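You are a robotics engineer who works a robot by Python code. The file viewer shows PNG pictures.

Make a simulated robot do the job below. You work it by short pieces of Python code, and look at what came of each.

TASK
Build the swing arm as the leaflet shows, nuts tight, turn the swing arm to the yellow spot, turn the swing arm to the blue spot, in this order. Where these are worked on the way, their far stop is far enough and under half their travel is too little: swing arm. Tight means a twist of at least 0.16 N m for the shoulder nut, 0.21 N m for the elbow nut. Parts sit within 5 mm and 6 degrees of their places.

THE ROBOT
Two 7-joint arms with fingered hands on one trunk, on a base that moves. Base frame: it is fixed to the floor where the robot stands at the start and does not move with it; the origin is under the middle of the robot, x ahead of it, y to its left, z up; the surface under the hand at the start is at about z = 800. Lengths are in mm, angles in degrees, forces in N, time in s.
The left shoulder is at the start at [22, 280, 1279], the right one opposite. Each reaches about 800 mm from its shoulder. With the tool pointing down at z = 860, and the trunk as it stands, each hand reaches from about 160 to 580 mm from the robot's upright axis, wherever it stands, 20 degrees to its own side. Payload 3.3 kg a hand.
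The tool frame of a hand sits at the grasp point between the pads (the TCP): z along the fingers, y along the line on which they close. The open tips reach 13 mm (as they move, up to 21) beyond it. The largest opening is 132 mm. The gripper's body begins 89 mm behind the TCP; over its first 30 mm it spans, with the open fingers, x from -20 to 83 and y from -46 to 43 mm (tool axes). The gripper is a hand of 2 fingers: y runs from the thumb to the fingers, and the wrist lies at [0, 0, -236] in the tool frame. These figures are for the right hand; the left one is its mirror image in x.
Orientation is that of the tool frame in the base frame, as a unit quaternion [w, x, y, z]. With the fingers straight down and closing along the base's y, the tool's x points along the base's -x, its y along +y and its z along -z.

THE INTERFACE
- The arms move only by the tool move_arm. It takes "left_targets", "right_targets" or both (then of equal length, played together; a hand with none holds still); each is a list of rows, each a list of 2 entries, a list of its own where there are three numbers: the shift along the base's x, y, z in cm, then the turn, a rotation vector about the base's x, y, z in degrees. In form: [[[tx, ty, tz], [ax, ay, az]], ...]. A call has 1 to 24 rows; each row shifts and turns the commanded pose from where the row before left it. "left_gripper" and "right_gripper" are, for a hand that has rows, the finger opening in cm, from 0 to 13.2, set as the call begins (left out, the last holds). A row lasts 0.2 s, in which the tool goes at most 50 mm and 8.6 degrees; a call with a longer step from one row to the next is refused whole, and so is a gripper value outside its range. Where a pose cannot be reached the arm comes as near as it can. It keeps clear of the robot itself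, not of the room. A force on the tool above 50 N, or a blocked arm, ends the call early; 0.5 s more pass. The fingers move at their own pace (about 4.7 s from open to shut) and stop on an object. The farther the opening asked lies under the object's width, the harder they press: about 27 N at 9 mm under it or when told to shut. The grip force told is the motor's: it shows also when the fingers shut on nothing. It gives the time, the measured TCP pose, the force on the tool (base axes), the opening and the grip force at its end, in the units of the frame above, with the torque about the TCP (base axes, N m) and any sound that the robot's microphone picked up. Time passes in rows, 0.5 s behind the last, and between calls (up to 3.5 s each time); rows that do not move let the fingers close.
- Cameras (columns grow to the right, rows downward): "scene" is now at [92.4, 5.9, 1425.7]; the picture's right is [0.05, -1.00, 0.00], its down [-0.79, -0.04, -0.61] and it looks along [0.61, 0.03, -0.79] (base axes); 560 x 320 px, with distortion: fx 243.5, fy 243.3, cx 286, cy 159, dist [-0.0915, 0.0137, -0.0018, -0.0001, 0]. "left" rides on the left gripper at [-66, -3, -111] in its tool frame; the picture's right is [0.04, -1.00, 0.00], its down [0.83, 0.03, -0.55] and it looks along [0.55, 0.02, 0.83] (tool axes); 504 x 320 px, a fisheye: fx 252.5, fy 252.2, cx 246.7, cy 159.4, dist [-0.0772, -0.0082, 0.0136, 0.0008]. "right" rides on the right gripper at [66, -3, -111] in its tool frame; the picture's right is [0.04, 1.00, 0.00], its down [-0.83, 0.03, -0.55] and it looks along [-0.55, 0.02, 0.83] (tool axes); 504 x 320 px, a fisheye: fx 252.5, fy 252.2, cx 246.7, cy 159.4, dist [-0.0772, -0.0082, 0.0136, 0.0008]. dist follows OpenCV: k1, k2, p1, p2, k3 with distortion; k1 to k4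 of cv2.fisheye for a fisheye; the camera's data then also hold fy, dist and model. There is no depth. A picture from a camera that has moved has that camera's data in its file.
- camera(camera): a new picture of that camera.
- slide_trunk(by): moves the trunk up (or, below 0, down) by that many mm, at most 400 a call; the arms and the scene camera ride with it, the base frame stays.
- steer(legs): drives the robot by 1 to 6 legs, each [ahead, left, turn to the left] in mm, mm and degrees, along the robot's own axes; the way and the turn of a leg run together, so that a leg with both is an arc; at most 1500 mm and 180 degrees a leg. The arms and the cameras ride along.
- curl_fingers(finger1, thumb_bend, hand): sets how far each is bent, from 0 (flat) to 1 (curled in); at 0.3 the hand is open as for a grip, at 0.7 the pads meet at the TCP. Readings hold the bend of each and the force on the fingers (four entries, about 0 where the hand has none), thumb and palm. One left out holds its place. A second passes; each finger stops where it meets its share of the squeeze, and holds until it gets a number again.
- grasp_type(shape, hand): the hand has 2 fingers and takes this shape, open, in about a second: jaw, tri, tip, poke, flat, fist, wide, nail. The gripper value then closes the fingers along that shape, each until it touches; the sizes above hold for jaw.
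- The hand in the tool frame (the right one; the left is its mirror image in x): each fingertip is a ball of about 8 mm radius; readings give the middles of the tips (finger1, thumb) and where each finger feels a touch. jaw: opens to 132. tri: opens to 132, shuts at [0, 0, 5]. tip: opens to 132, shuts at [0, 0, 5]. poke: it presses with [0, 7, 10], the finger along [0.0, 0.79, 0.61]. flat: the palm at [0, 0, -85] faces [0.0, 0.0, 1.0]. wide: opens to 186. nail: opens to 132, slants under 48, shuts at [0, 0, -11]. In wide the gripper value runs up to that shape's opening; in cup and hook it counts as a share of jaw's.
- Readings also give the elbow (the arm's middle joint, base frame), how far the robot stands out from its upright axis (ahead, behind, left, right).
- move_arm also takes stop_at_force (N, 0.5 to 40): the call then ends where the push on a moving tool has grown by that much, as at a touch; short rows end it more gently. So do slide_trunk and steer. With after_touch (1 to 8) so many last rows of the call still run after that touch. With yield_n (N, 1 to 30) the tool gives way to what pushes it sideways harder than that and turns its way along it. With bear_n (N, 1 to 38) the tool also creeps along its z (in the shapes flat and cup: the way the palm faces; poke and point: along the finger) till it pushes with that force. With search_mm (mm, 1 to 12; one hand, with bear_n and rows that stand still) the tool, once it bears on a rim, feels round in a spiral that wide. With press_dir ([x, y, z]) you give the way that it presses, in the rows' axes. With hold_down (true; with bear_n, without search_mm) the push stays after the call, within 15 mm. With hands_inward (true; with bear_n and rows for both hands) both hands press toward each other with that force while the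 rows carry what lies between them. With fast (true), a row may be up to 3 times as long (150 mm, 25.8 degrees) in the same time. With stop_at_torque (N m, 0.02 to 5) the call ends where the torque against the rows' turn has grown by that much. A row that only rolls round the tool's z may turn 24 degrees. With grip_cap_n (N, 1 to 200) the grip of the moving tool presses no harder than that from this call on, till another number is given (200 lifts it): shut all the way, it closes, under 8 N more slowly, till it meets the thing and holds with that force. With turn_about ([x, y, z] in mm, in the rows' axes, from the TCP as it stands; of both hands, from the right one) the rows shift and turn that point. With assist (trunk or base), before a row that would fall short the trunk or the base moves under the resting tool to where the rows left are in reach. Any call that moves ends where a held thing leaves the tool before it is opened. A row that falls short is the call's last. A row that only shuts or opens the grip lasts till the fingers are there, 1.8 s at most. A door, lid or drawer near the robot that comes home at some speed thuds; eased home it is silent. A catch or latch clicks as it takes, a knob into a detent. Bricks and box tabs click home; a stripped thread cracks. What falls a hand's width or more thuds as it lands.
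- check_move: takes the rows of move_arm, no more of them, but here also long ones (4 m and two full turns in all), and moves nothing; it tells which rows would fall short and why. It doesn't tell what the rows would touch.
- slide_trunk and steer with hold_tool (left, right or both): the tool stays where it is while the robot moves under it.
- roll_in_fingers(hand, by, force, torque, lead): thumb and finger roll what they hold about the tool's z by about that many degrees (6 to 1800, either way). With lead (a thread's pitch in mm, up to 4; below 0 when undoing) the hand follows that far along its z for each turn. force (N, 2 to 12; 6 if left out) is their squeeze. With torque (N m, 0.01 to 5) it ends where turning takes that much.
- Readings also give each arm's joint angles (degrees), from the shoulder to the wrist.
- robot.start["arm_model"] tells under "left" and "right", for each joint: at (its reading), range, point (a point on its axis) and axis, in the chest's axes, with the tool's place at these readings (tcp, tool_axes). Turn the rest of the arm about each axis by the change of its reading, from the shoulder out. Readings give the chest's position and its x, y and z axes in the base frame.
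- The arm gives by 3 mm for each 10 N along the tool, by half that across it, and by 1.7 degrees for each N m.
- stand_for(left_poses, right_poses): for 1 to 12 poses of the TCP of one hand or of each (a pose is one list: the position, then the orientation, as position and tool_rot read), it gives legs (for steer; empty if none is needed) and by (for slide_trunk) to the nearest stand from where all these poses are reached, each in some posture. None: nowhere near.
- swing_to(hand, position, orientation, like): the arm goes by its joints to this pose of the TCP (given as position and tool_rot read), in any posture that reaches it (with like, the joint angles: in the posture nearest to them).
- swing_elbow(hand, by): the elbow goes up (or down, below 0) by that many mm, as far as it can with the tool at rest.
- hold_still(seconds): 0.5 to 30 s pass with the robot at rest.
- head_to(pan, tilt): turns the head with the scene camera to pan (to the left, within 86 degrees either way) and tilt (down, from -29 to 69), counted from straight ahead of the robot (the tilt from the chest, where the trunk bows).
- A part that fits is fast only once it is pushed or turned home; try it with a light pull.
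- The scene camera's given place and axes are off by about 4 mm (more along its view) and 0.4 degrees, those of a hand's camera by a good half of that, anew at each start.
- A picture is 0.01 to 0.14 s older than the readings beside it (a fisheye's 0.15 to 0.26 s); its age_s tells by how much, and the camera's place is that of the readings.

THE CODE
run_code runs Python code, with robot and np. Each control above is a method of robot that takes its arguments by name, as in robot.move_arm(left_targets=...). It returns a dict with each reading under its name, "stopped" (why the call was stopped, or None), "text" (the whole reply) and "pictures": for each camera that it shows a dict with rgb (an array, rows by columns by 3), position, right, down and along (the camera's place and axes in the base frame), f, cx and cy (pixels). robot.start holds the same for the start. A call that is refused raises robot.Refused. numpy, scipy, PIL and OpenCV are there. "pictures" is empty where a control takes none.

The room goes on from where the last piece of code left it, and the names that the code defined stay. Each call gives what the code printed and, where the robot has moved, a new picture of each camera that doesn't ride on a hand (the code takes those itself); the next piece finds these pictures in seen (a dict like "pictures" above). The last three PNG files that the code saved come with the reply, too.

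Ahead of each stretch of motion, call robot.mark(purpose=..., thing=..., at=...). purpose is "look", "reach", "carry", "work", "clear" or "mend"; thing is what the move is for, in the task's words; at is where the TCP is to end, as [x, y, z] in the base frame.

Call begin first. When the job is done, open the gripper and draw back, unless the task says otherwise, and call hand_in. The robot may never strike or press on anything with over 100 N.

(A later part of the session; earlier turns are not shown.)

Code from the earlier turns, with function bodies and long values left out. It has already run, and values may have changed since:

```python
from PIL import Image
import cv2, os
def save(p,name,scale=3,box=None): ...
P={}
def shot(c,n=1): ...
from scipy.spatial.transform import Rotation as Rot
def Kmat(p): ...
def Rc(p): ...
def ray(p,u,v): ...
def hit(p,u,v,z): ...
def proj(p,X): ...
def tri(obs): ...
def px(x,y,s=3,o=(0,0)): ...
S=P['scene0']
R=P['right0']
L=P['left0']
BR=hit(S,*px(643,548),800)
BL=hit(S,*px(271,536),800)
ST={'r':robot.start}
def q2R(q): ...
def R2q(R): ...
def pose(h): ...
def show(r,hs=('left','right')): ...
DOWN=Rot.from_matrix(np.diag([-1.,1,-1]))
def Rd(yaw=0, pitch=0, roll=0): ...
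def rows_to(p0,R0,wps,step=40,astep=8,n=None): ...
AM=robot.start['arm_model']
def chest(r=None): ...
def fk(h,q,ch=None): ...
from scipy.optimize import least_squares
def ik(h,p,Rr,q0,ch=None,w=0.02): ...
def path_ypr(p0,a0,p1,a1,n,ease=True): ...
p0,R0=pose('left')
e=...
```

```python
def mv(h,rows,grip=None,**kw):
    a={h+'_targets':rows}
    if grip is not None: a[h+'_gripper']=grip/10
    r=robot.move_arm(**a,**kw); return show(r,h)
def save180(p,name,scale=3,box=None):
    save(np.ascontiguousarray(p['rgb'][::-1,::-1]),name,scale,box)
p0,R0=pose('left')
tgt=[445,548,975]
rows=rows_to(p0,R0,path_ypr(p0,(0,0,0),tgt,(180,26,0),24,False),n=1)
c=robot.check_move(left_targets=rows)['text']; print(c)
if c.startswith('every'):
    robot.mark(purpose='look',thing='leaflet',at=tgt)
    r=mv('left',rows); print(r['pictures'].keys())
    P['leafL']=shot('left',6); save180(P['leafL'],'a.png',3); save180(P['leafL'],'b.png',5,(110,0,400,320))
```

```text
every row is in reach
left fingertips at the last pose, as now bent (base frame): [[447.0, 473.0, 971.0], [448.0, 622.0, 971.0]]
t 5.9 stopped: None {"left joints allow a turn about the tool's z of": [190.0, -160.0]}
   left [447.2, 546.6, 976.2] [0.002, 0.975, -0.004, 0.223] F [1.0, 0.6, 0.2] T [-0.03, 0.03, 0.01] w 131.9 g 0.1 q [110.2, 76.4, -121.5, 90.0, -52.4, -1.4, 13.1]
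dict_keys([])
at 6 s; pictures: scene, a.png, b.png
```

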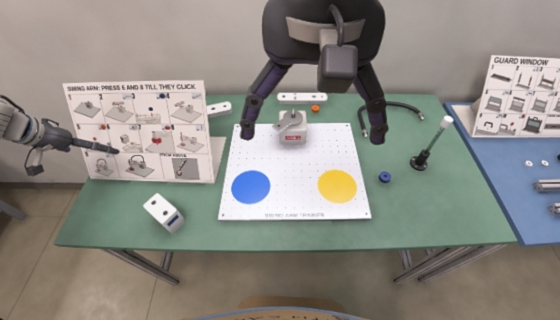

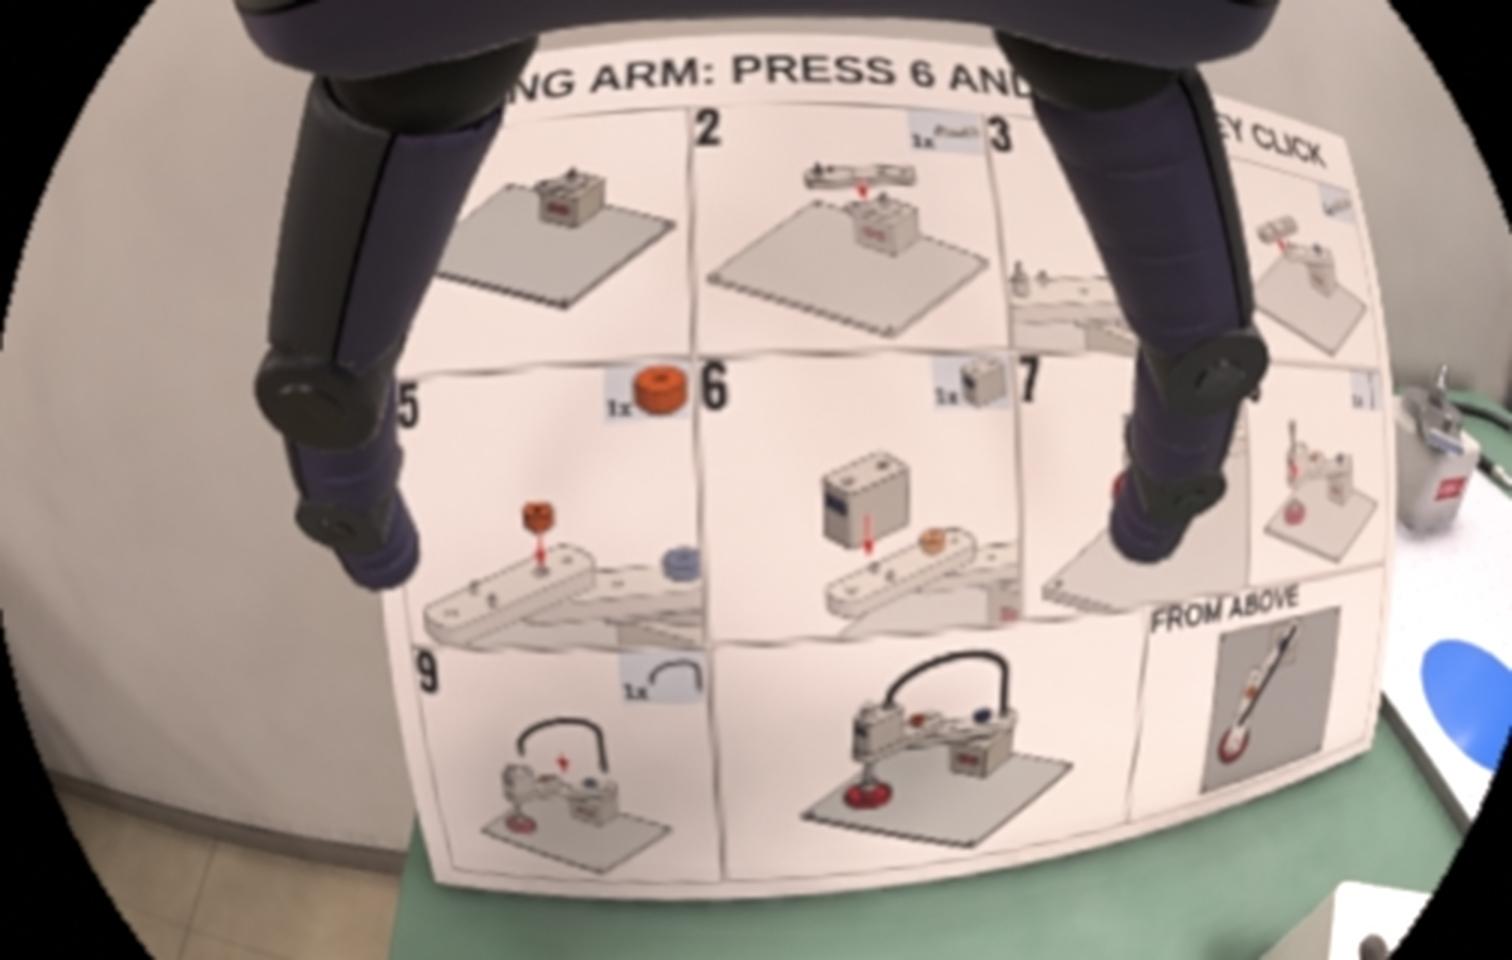

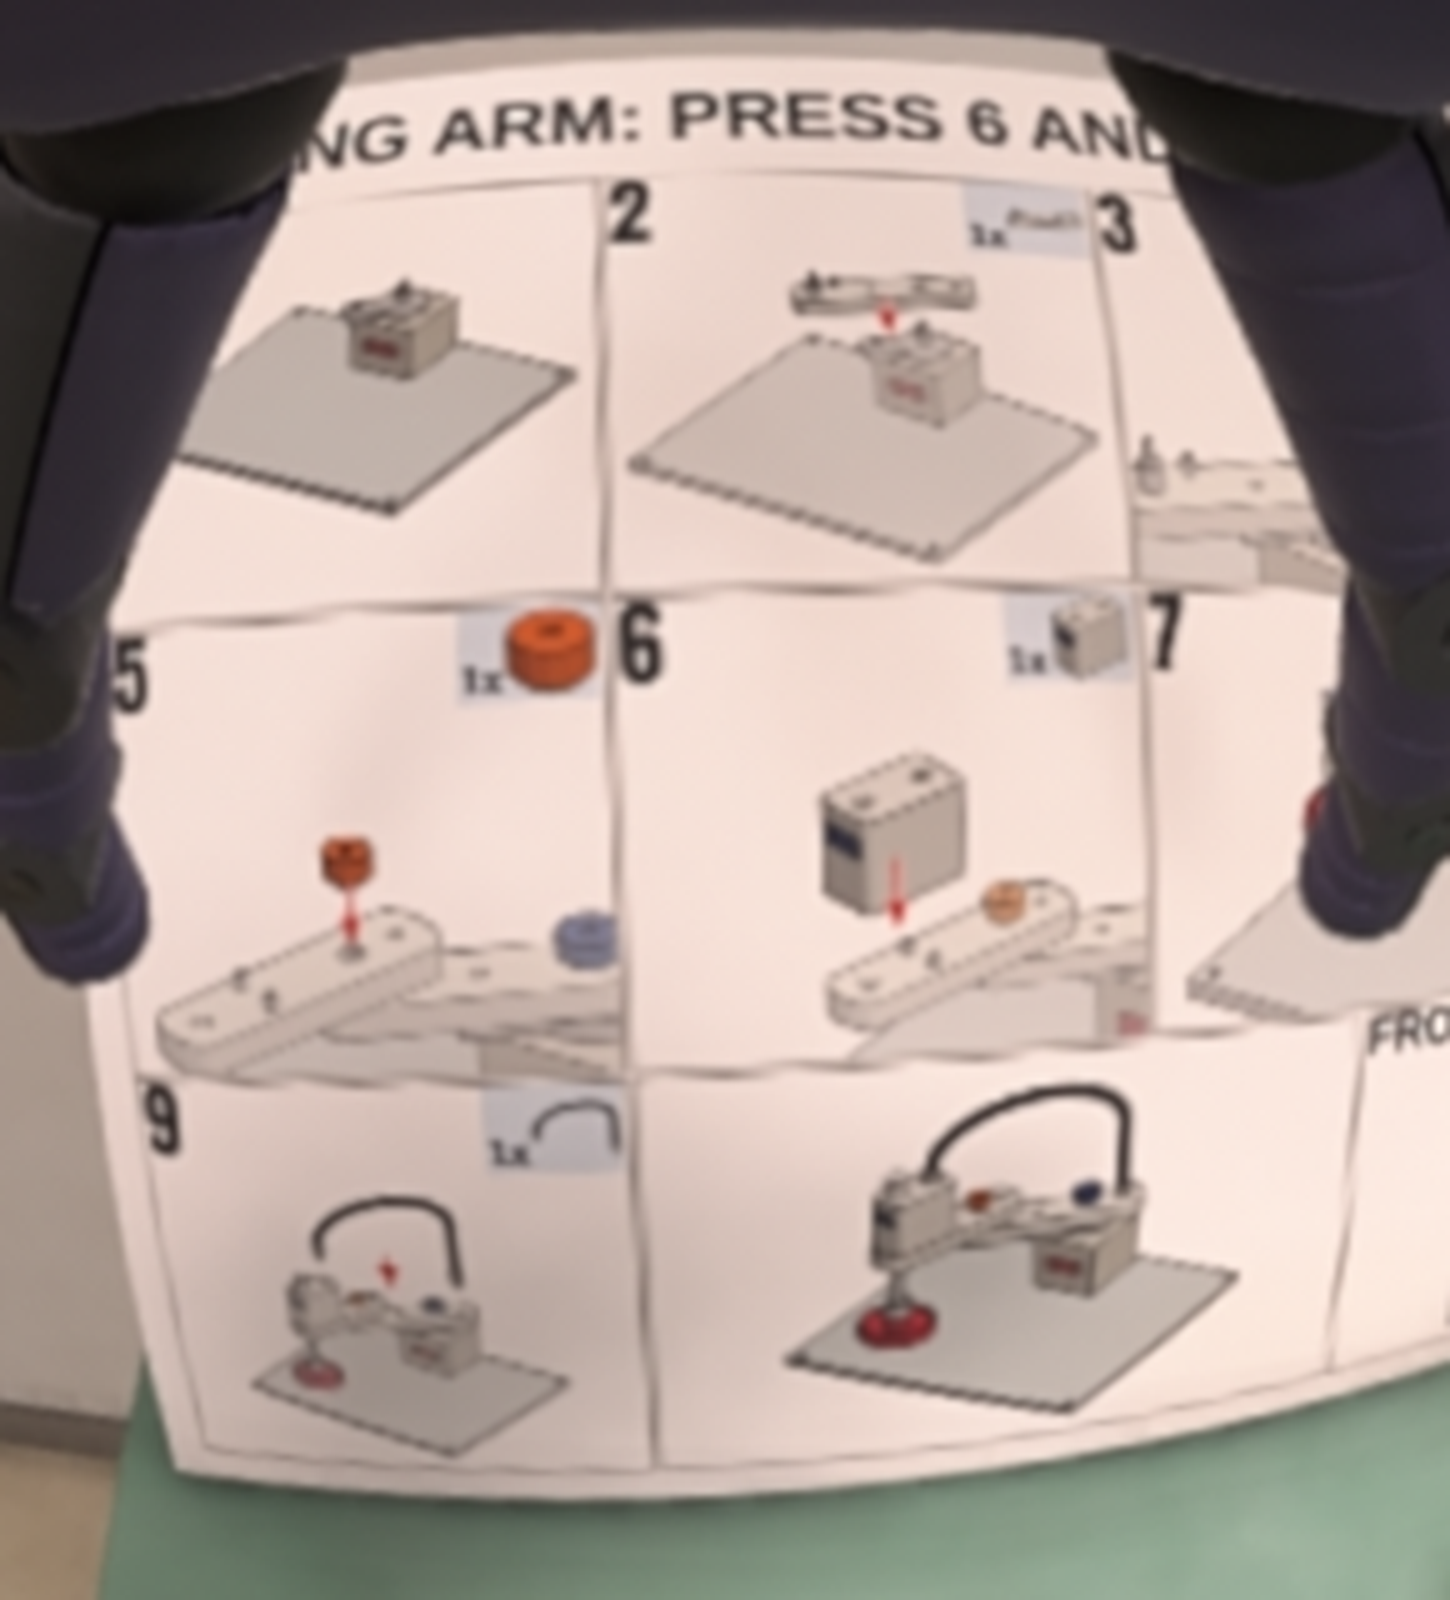

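```python
def go(h,tgt,Rr=None,grip=None,step=35,astep=7.5,via=(),check=True,**kw):
    p0,R0=pose(h); rows=rows_to(p0,R0,list(via)+[(tgt,Rr)],step,astep)
    if check:
        c=robot.check_move(**{h+'_targets':rows})['text']
        if not c.startswith('every'): print('NOT MOVED',c); raise RuntimeError('short')
    return mv(h,rows,grip,**kw)
tgt=[480,350,958]
robot.mark(purpose='look',thing='leaflet',at=tgt)
go('left',tgt,Rd(180,26))
P['leafR']=shot('left',6); save180(P['leafR'],'a.png',3); save180(P['leafR'],'b.png',5,(110,0,400,320))
```

```text
t 7.7 stopped: None {"left joints allow a turn about the tool's z of": [230.0, -120.0]}
   left [479.9, 349.5, 958.7] [0.0, 0.974, 0.003, 0.227] F [0.2, -0.3, -0.3] T [0.05, 0.0, -0.01] w 131.9 g 0.1 q [102.9, 51.2, -118.1, 106.1, -54.1, -18.7, 51.4]
at 8 s; pictures: scene, a.png, b.png
```

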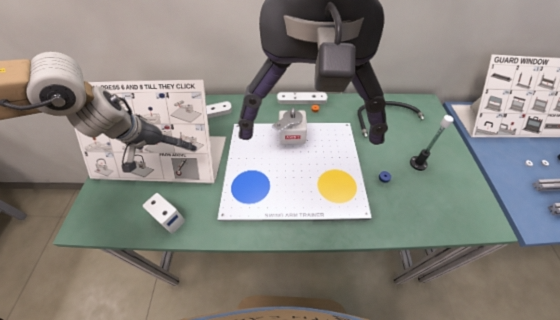

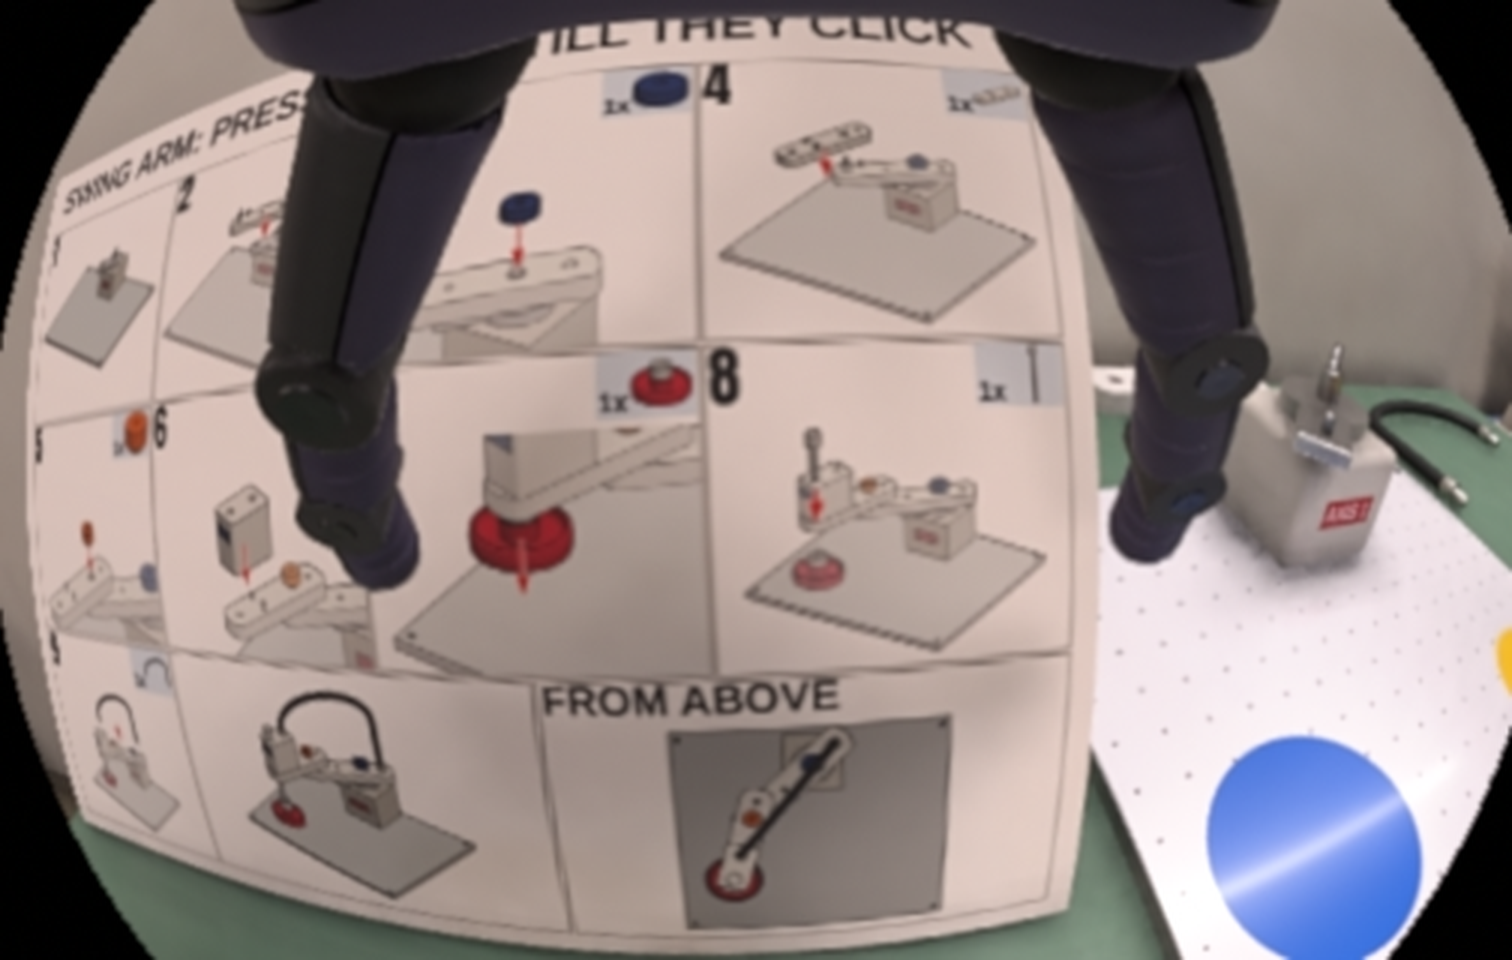

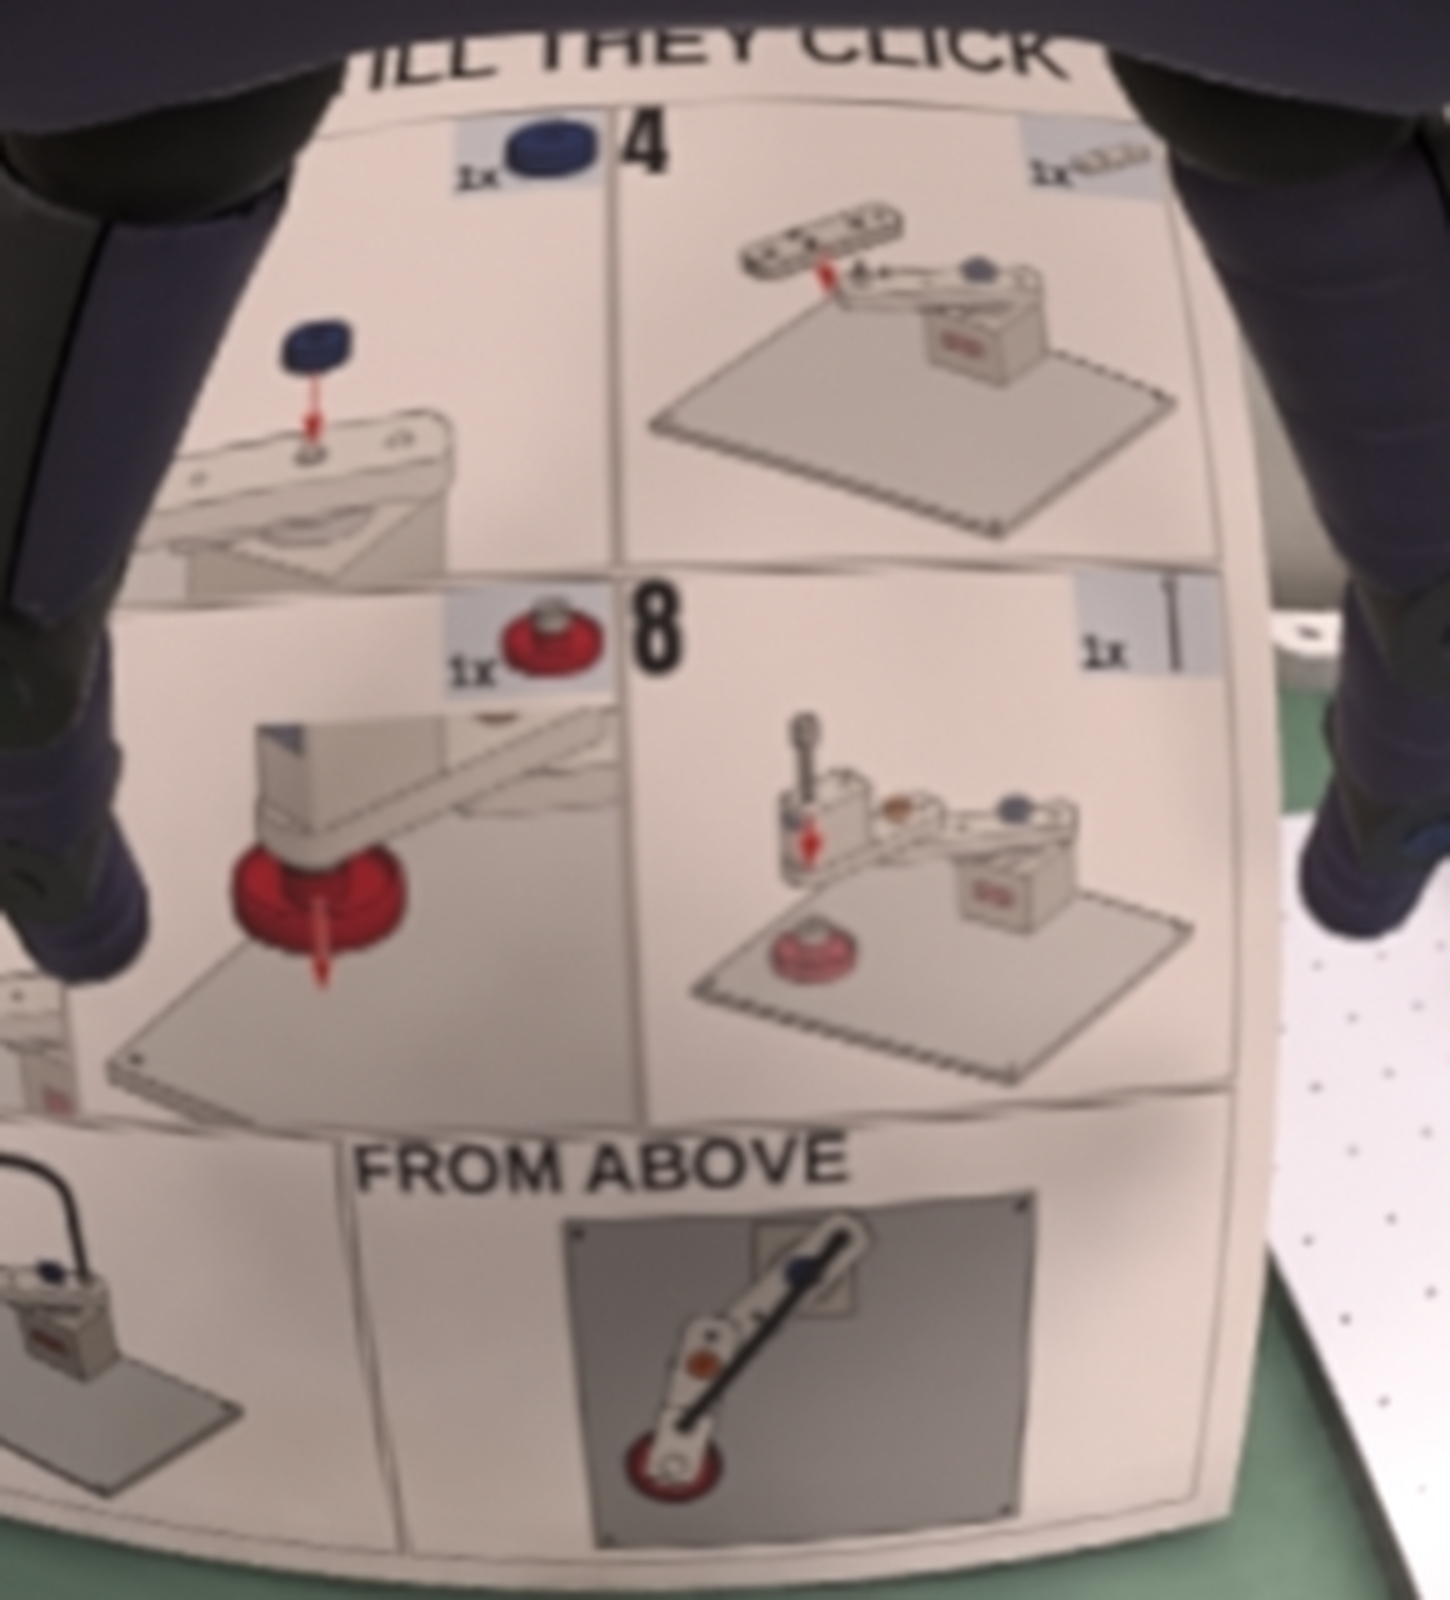

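```python
A=P['leafL'];B=P['leafR']
def px180(x,y,s=3,o=(0,0)):
    u,v=px(x,y,s,o); return 503-u,319-v
cBL=tri([(A,*px180(436,881)),(B,*px180(80,820)),(R,*px(1345,414))]);cBR=tri([(A,*px180(1369,751)),(B,*px180(1069,909)),(R,*px(1038,388))])
cTR=tri([(A,*px180(1344,138)),(S,*px(611,240))]); cTL=tri([(B,*px180(57,180)),(R,*px(1405,677))])
print(cBL,cBR,cTR,cTL,sep='\n')
print('stud top',tri([(A,*px180(1444,368)),(B,*px180(1339,348)),(S,*px(877,329))]))
print('pin top',tri([(B,*px180(1318,428)),(S,*px(836,375)),(R,*px(810,604))]))
def rect(p,o,ex,ey,w,h,s):
    U,V=np.meshgrid(np.arange(int(w*s))/s,np.arange(int(h*s))/s)
    X=np.array(o)+U.reshape(-1,1)*np.array(ex)+V.reshape(-1,1)*np.array(ey)
    uv=proj(p,X).astype(np.float32)
    return cv2.remap(p['rgb'],uv[:,0].reshape(U.shape),uv[:,1].reshape(U.shape),cv2.INTER_CUBIC)
def sharp(im,sig,a=1.0):
    return np.clip(im.astype(float)*(1+a)-a*cv2.GaussianBlur(im,(0,0),sig),0,255).astype(np.uint8)
ex=cBR[0]-cBL[0]; W=np.linalg.norm(ex); ex/=W; ey=cBL[0]-cTL[0]; H=np.linalg.norm(ey); ey/=H; print(W,H)
Image.fromarray(sharp(rect(B,cTL[0]+ex*W*.5,ex,ey,W/2,H,5),5)).save('a.png')
Image.fromarray(sharp(rect(B,cTL[0]+ex*W*.68+ey*H*.68,ex,ey,W*.28,H*.32,12),12)).save('b.png')
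save(shot('scene',5),'c.png',10,(90,70,240,130))
```

```text
(array([459.1, 671.7, 807.2]), [array([-0.3, -0.3]), array([-0.8,  1.1]), array([ 0.4, -0.5])])
(array([469.8, 251.1, 802.9]), [array([0.3, 1.5]), array([0.1, 1.5]), array([ 0.1, -1.7])])
(array([ 619.6,  248.4, 1063.3]), [array([-0.8, -1.8]), array([-0.6, -1.1])])
(array([ 614.6,  680.5, 1065.1]), [array([-2.2,  0.4]), array([ 1. , -0.7])])
stud top (array([670.2,  18.2, 928.1]), [array([-0.2,  0.1]), array([-0.3, -1.4]), array([-0.2, -0.8])])
pin top (array([633.7,  60. , 896. ]), [array([-0.4, -0.8]), array([-0.7, -0.8]), array([-0.7, -0.4])])
420.75805399302817 301.2807660638162
at 8 s; pictures: a.png, b.png, c.png
```

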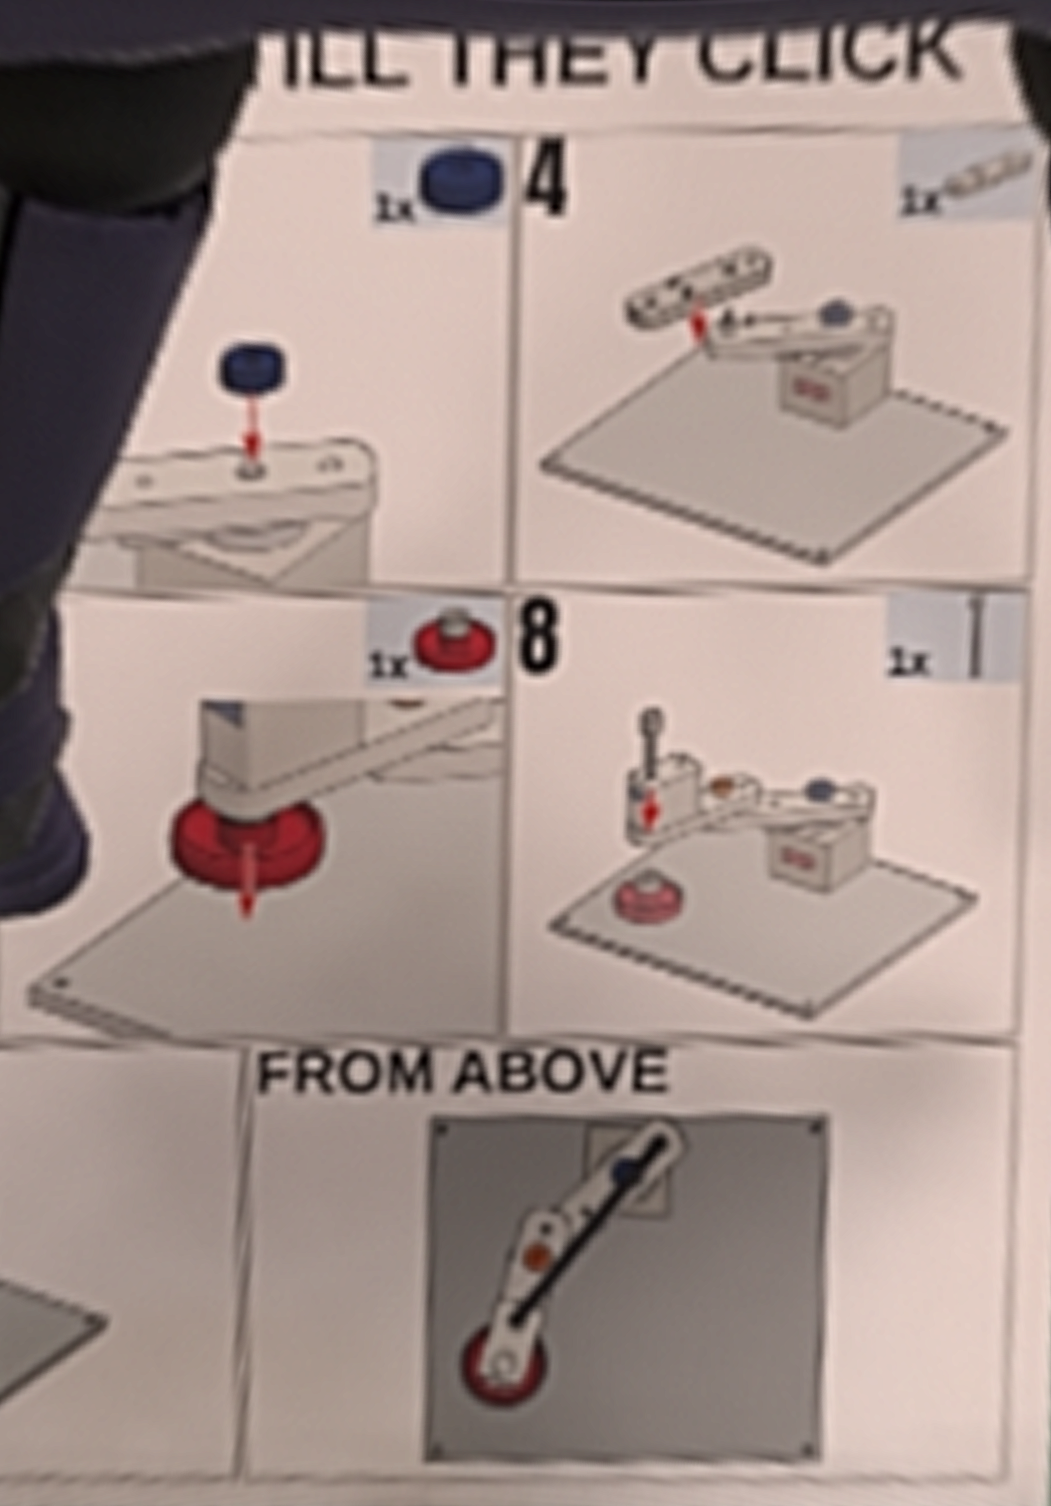

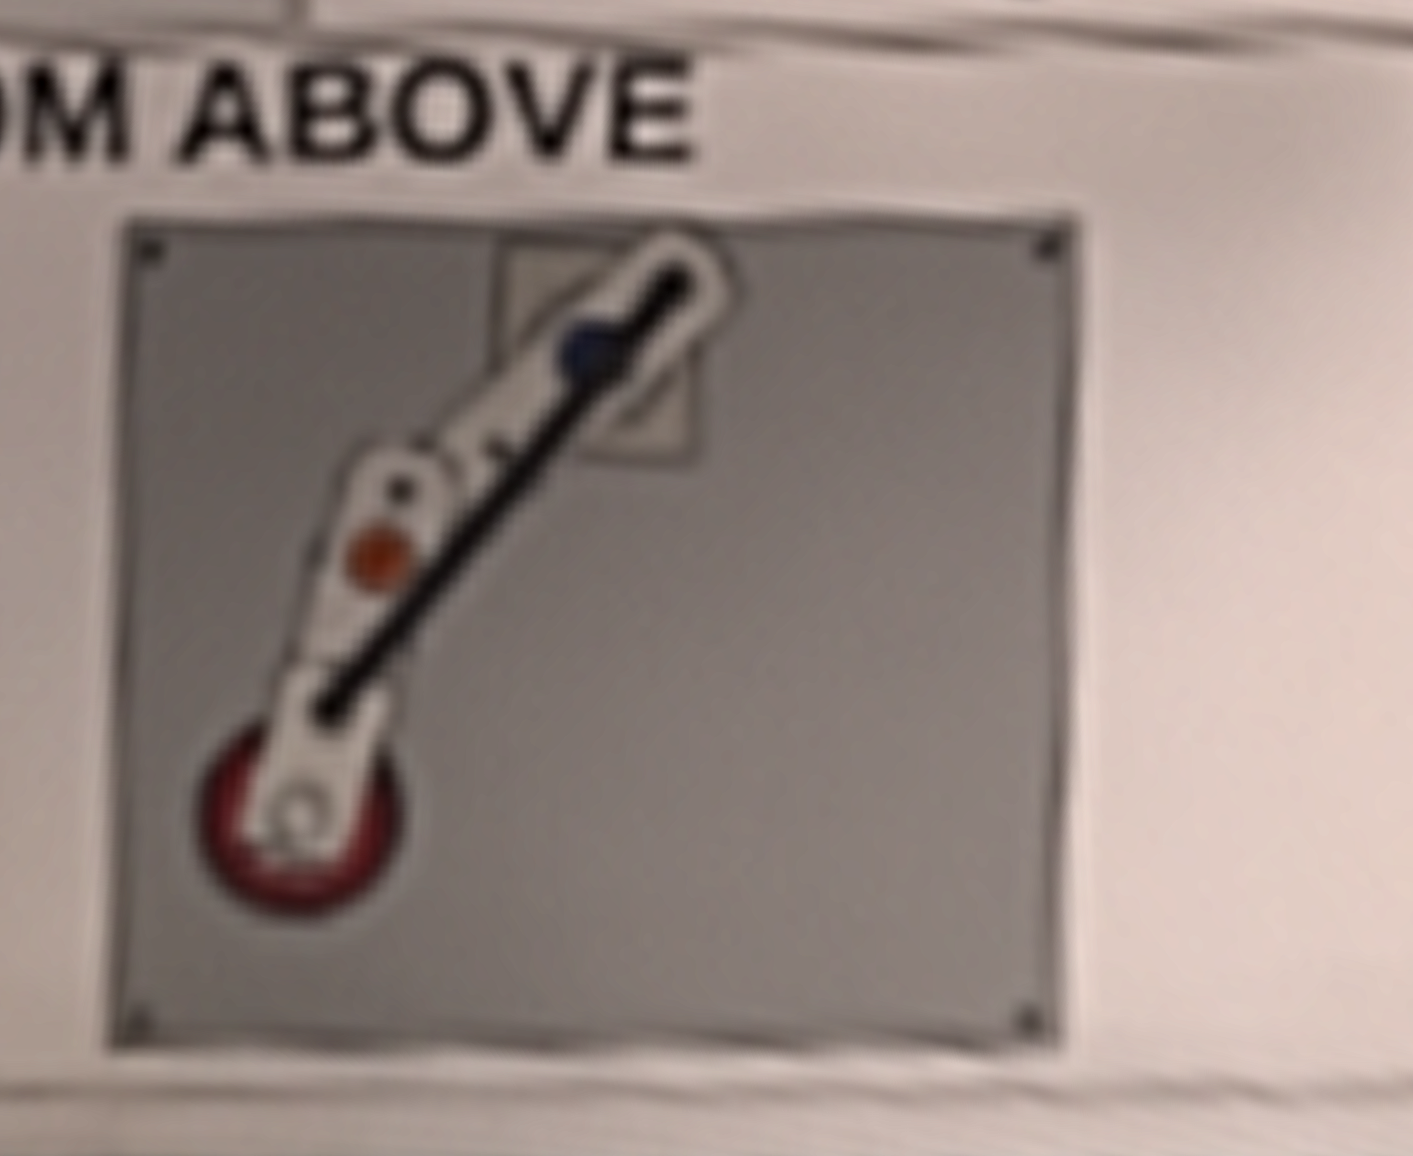

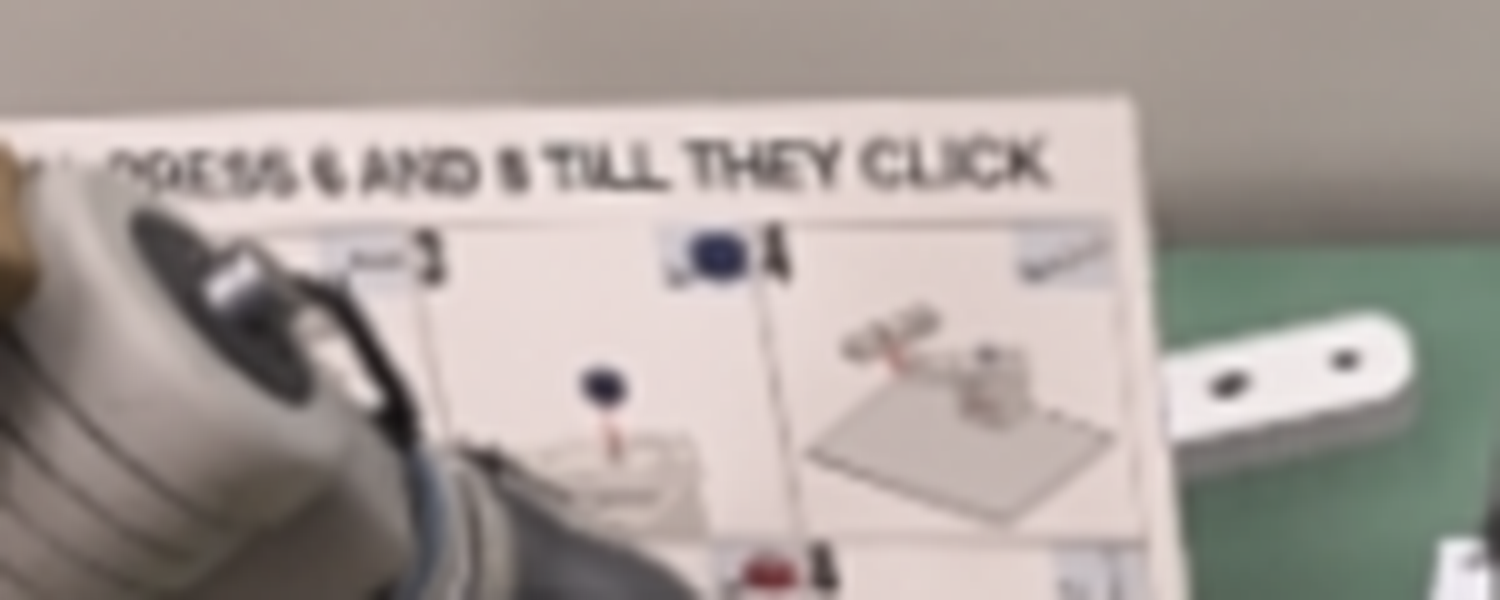

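```python
def hity(p,u,v,y):
    d=ray(p,u,v); o=np.array(p['position']); return o+d*(y-o[1])/d[1]
for a in [(963,215),(985,250),(1012,292),(1012,338),(1072,408)]: print(hity(L,*px(*a),-2))
for a,z in [((835,215),520),((885,292),720),((962,410),920)]: print(hit(L,*px(*a),z))
print('base',hit(R,*px(750,72),250),hit(R,*px(580,20),250),hit(L,*px(757,370),250),hit(S,*px(880,888),250))
print('table front',hit(R,*px(750,133),800),hit(R,*px(130,240),800),hit(R,*px(1391,237),800),hit(L,*px(900,180),800))
print('table back',hit(R,*px(560,724),800),hit(R,*px(950,714),800))
print('bench left',hit(S,*px(70,655),0),hit(L,*px(90,130),0),hit(L,*px(235,565),0), 'wall',hit(S,*px(100,565),0),hit(S,*px(230,570),0))
def P7(p,Rr): return list(map(float,p))+R2q(Rr)
def sf(**k):
    r=robot.stand_for(**k); print(r['text'] if isinstance(r,dict) else r)
sf(left_poses=[P7([750,370,815],Rd(110))])
sf(left_poses=[P7([750,370,815],Rd(110)),P7([750,370,1100],Rd(110)),P7([630,60,905],Rd(130))])
sf(left_poses=[P7([870,0,815],Rd(90))])
sf(right_poses=[P7([870,0,815],Rd(-90))])
sf(right_poses=[P7([670,18,925],Rd(0)),P7([519,-277,815],Rd(0))])
```

```text
[171.989  -2.    469.891]
[154.454  -2.    564.822]
[139.244  -2.    662.937]
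[ 94.086  -2.    676.804]
[101.84   -2.    839.681]
[180.434 163.083 520.   ]
[156.984 141.454 720.   ]
[145.09  122.618 920.   ]
base [256.177   3.012 250.   ] [ 170.457 -241.751  250.   ] [-141.067  255.648  250.   ] [246.145 -17.81  250.   ]
table front [284.149  -1.368 800.   ] [ 316.302 -617.998  800.   ] [247.762 672.036 800.   ] [276.704 146.93  800.   ]
table back [ 941.639 -200.234  800.   ] [906.282 266.144 800.   ]
bench left [ 575.119 1829.362    0.   ] [ 593.389 1873.483    0.   ] [-762.336 1808.888    0.   ] wall [ 808.479 1919.594    0.   ] [ 824.125 1548.965    0.   ]
legs: [[150.0, 75.0, 0.0], [0.0, 0.0, -30.0]]
by: -200.0
legs: [[150.0, 0.0, 0.0], [0.0, 0.0, -60.0]]
by: -100.0
legs: [[225.0, -150.0, 0.0], [0.0, 0.0, -60.0]]
by: -200.0
legs: [[150.0, 75.0, 0.0], [0.0, 0.0, 60.0]]
by: -200.0
legs: [[150.0, 0.0, 0.0], [0.0, 0.0, 30.0]]
by: 0.0
at 8 s; pictures: scene
```

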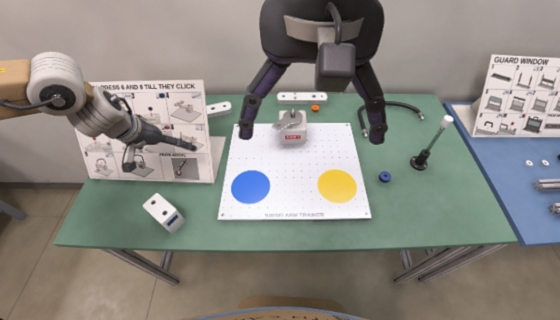

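```python
print('legs',hit(S,*px(1190,845),0),hit(S,*px(530,850),0),hit(S,*px(1220,803),0),hit(S,*px(492,812),0))
print('box3',hit(L,*px(962,410),840),hit(L,*px(955,440),840),hit(L,*px(950,585),840))
print('box2',hit(L,*px(885,292),663),hit(L,*px(878,505),663))
print('box1',hit(L,*px(830,215),470),hit(L,*px(827,445),470))
print('basebox',hit(L,*px(757,190),250),hit(L,*px(765,390),250),hit(L,*px(810,407),250), hit(R,*px(590,55),250),hit(R,*px(905,55),250))
def symm(a,b):
    da=ray(L,*px(*a)); db=ray(L,*px(*b)); o=L['position']; M=np.diag([1,-1,1.])
    t=np.linalg.lstsq(np.c_[da,-M@db],M@o-o,rcond=None)[0]; return o+da*t[0],o+db*t[1]
print('chest',symm((860,645),(1365,575)))
r=ST['r']; print(r['stands out'],r['chest position'],r['left_elbow'],r['robot x, y, heading'],r['trunk travel left (down, up)'])
save(L,'a.png',6,(240,50,504,240))
```

```text
legs [ 368.668 -589.132    0.   ] [296.085 616.491   0.   ] [ 445.262 -661.898    0.   ] [355.378 709.422   0.   ]
box3 [101.048  96.925 840.   ] [ 73.455  99.891 840.   ] [-83.842  84.348 840.   ]
box2 [136.665 130.68  663.   ] [-116.714  125.542  663.   ]
box1 [168.348 163.214 470.   ] [-152.711  164.64   470.   ]
basebox [156.507 245.888 250.   ] [-177.74  243.76  250.  ] [-211.833  170.245  250.   ] [ 227.783 -225.859  250.   ] [208.478 222.604 250.   ]
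chest (array([  78.326,  206.942, 1062.761]), array([  81.073, -206.912, 1059.858]))
[494.0, 280.0, 568.0, 337.0] [5.6, 2.9, 1276.9] [224.1, 491.8, 1307.5] [1.0, -2.3, 0.1] [-560.0, 201.0]
at 8 s; pictures: a.png
```

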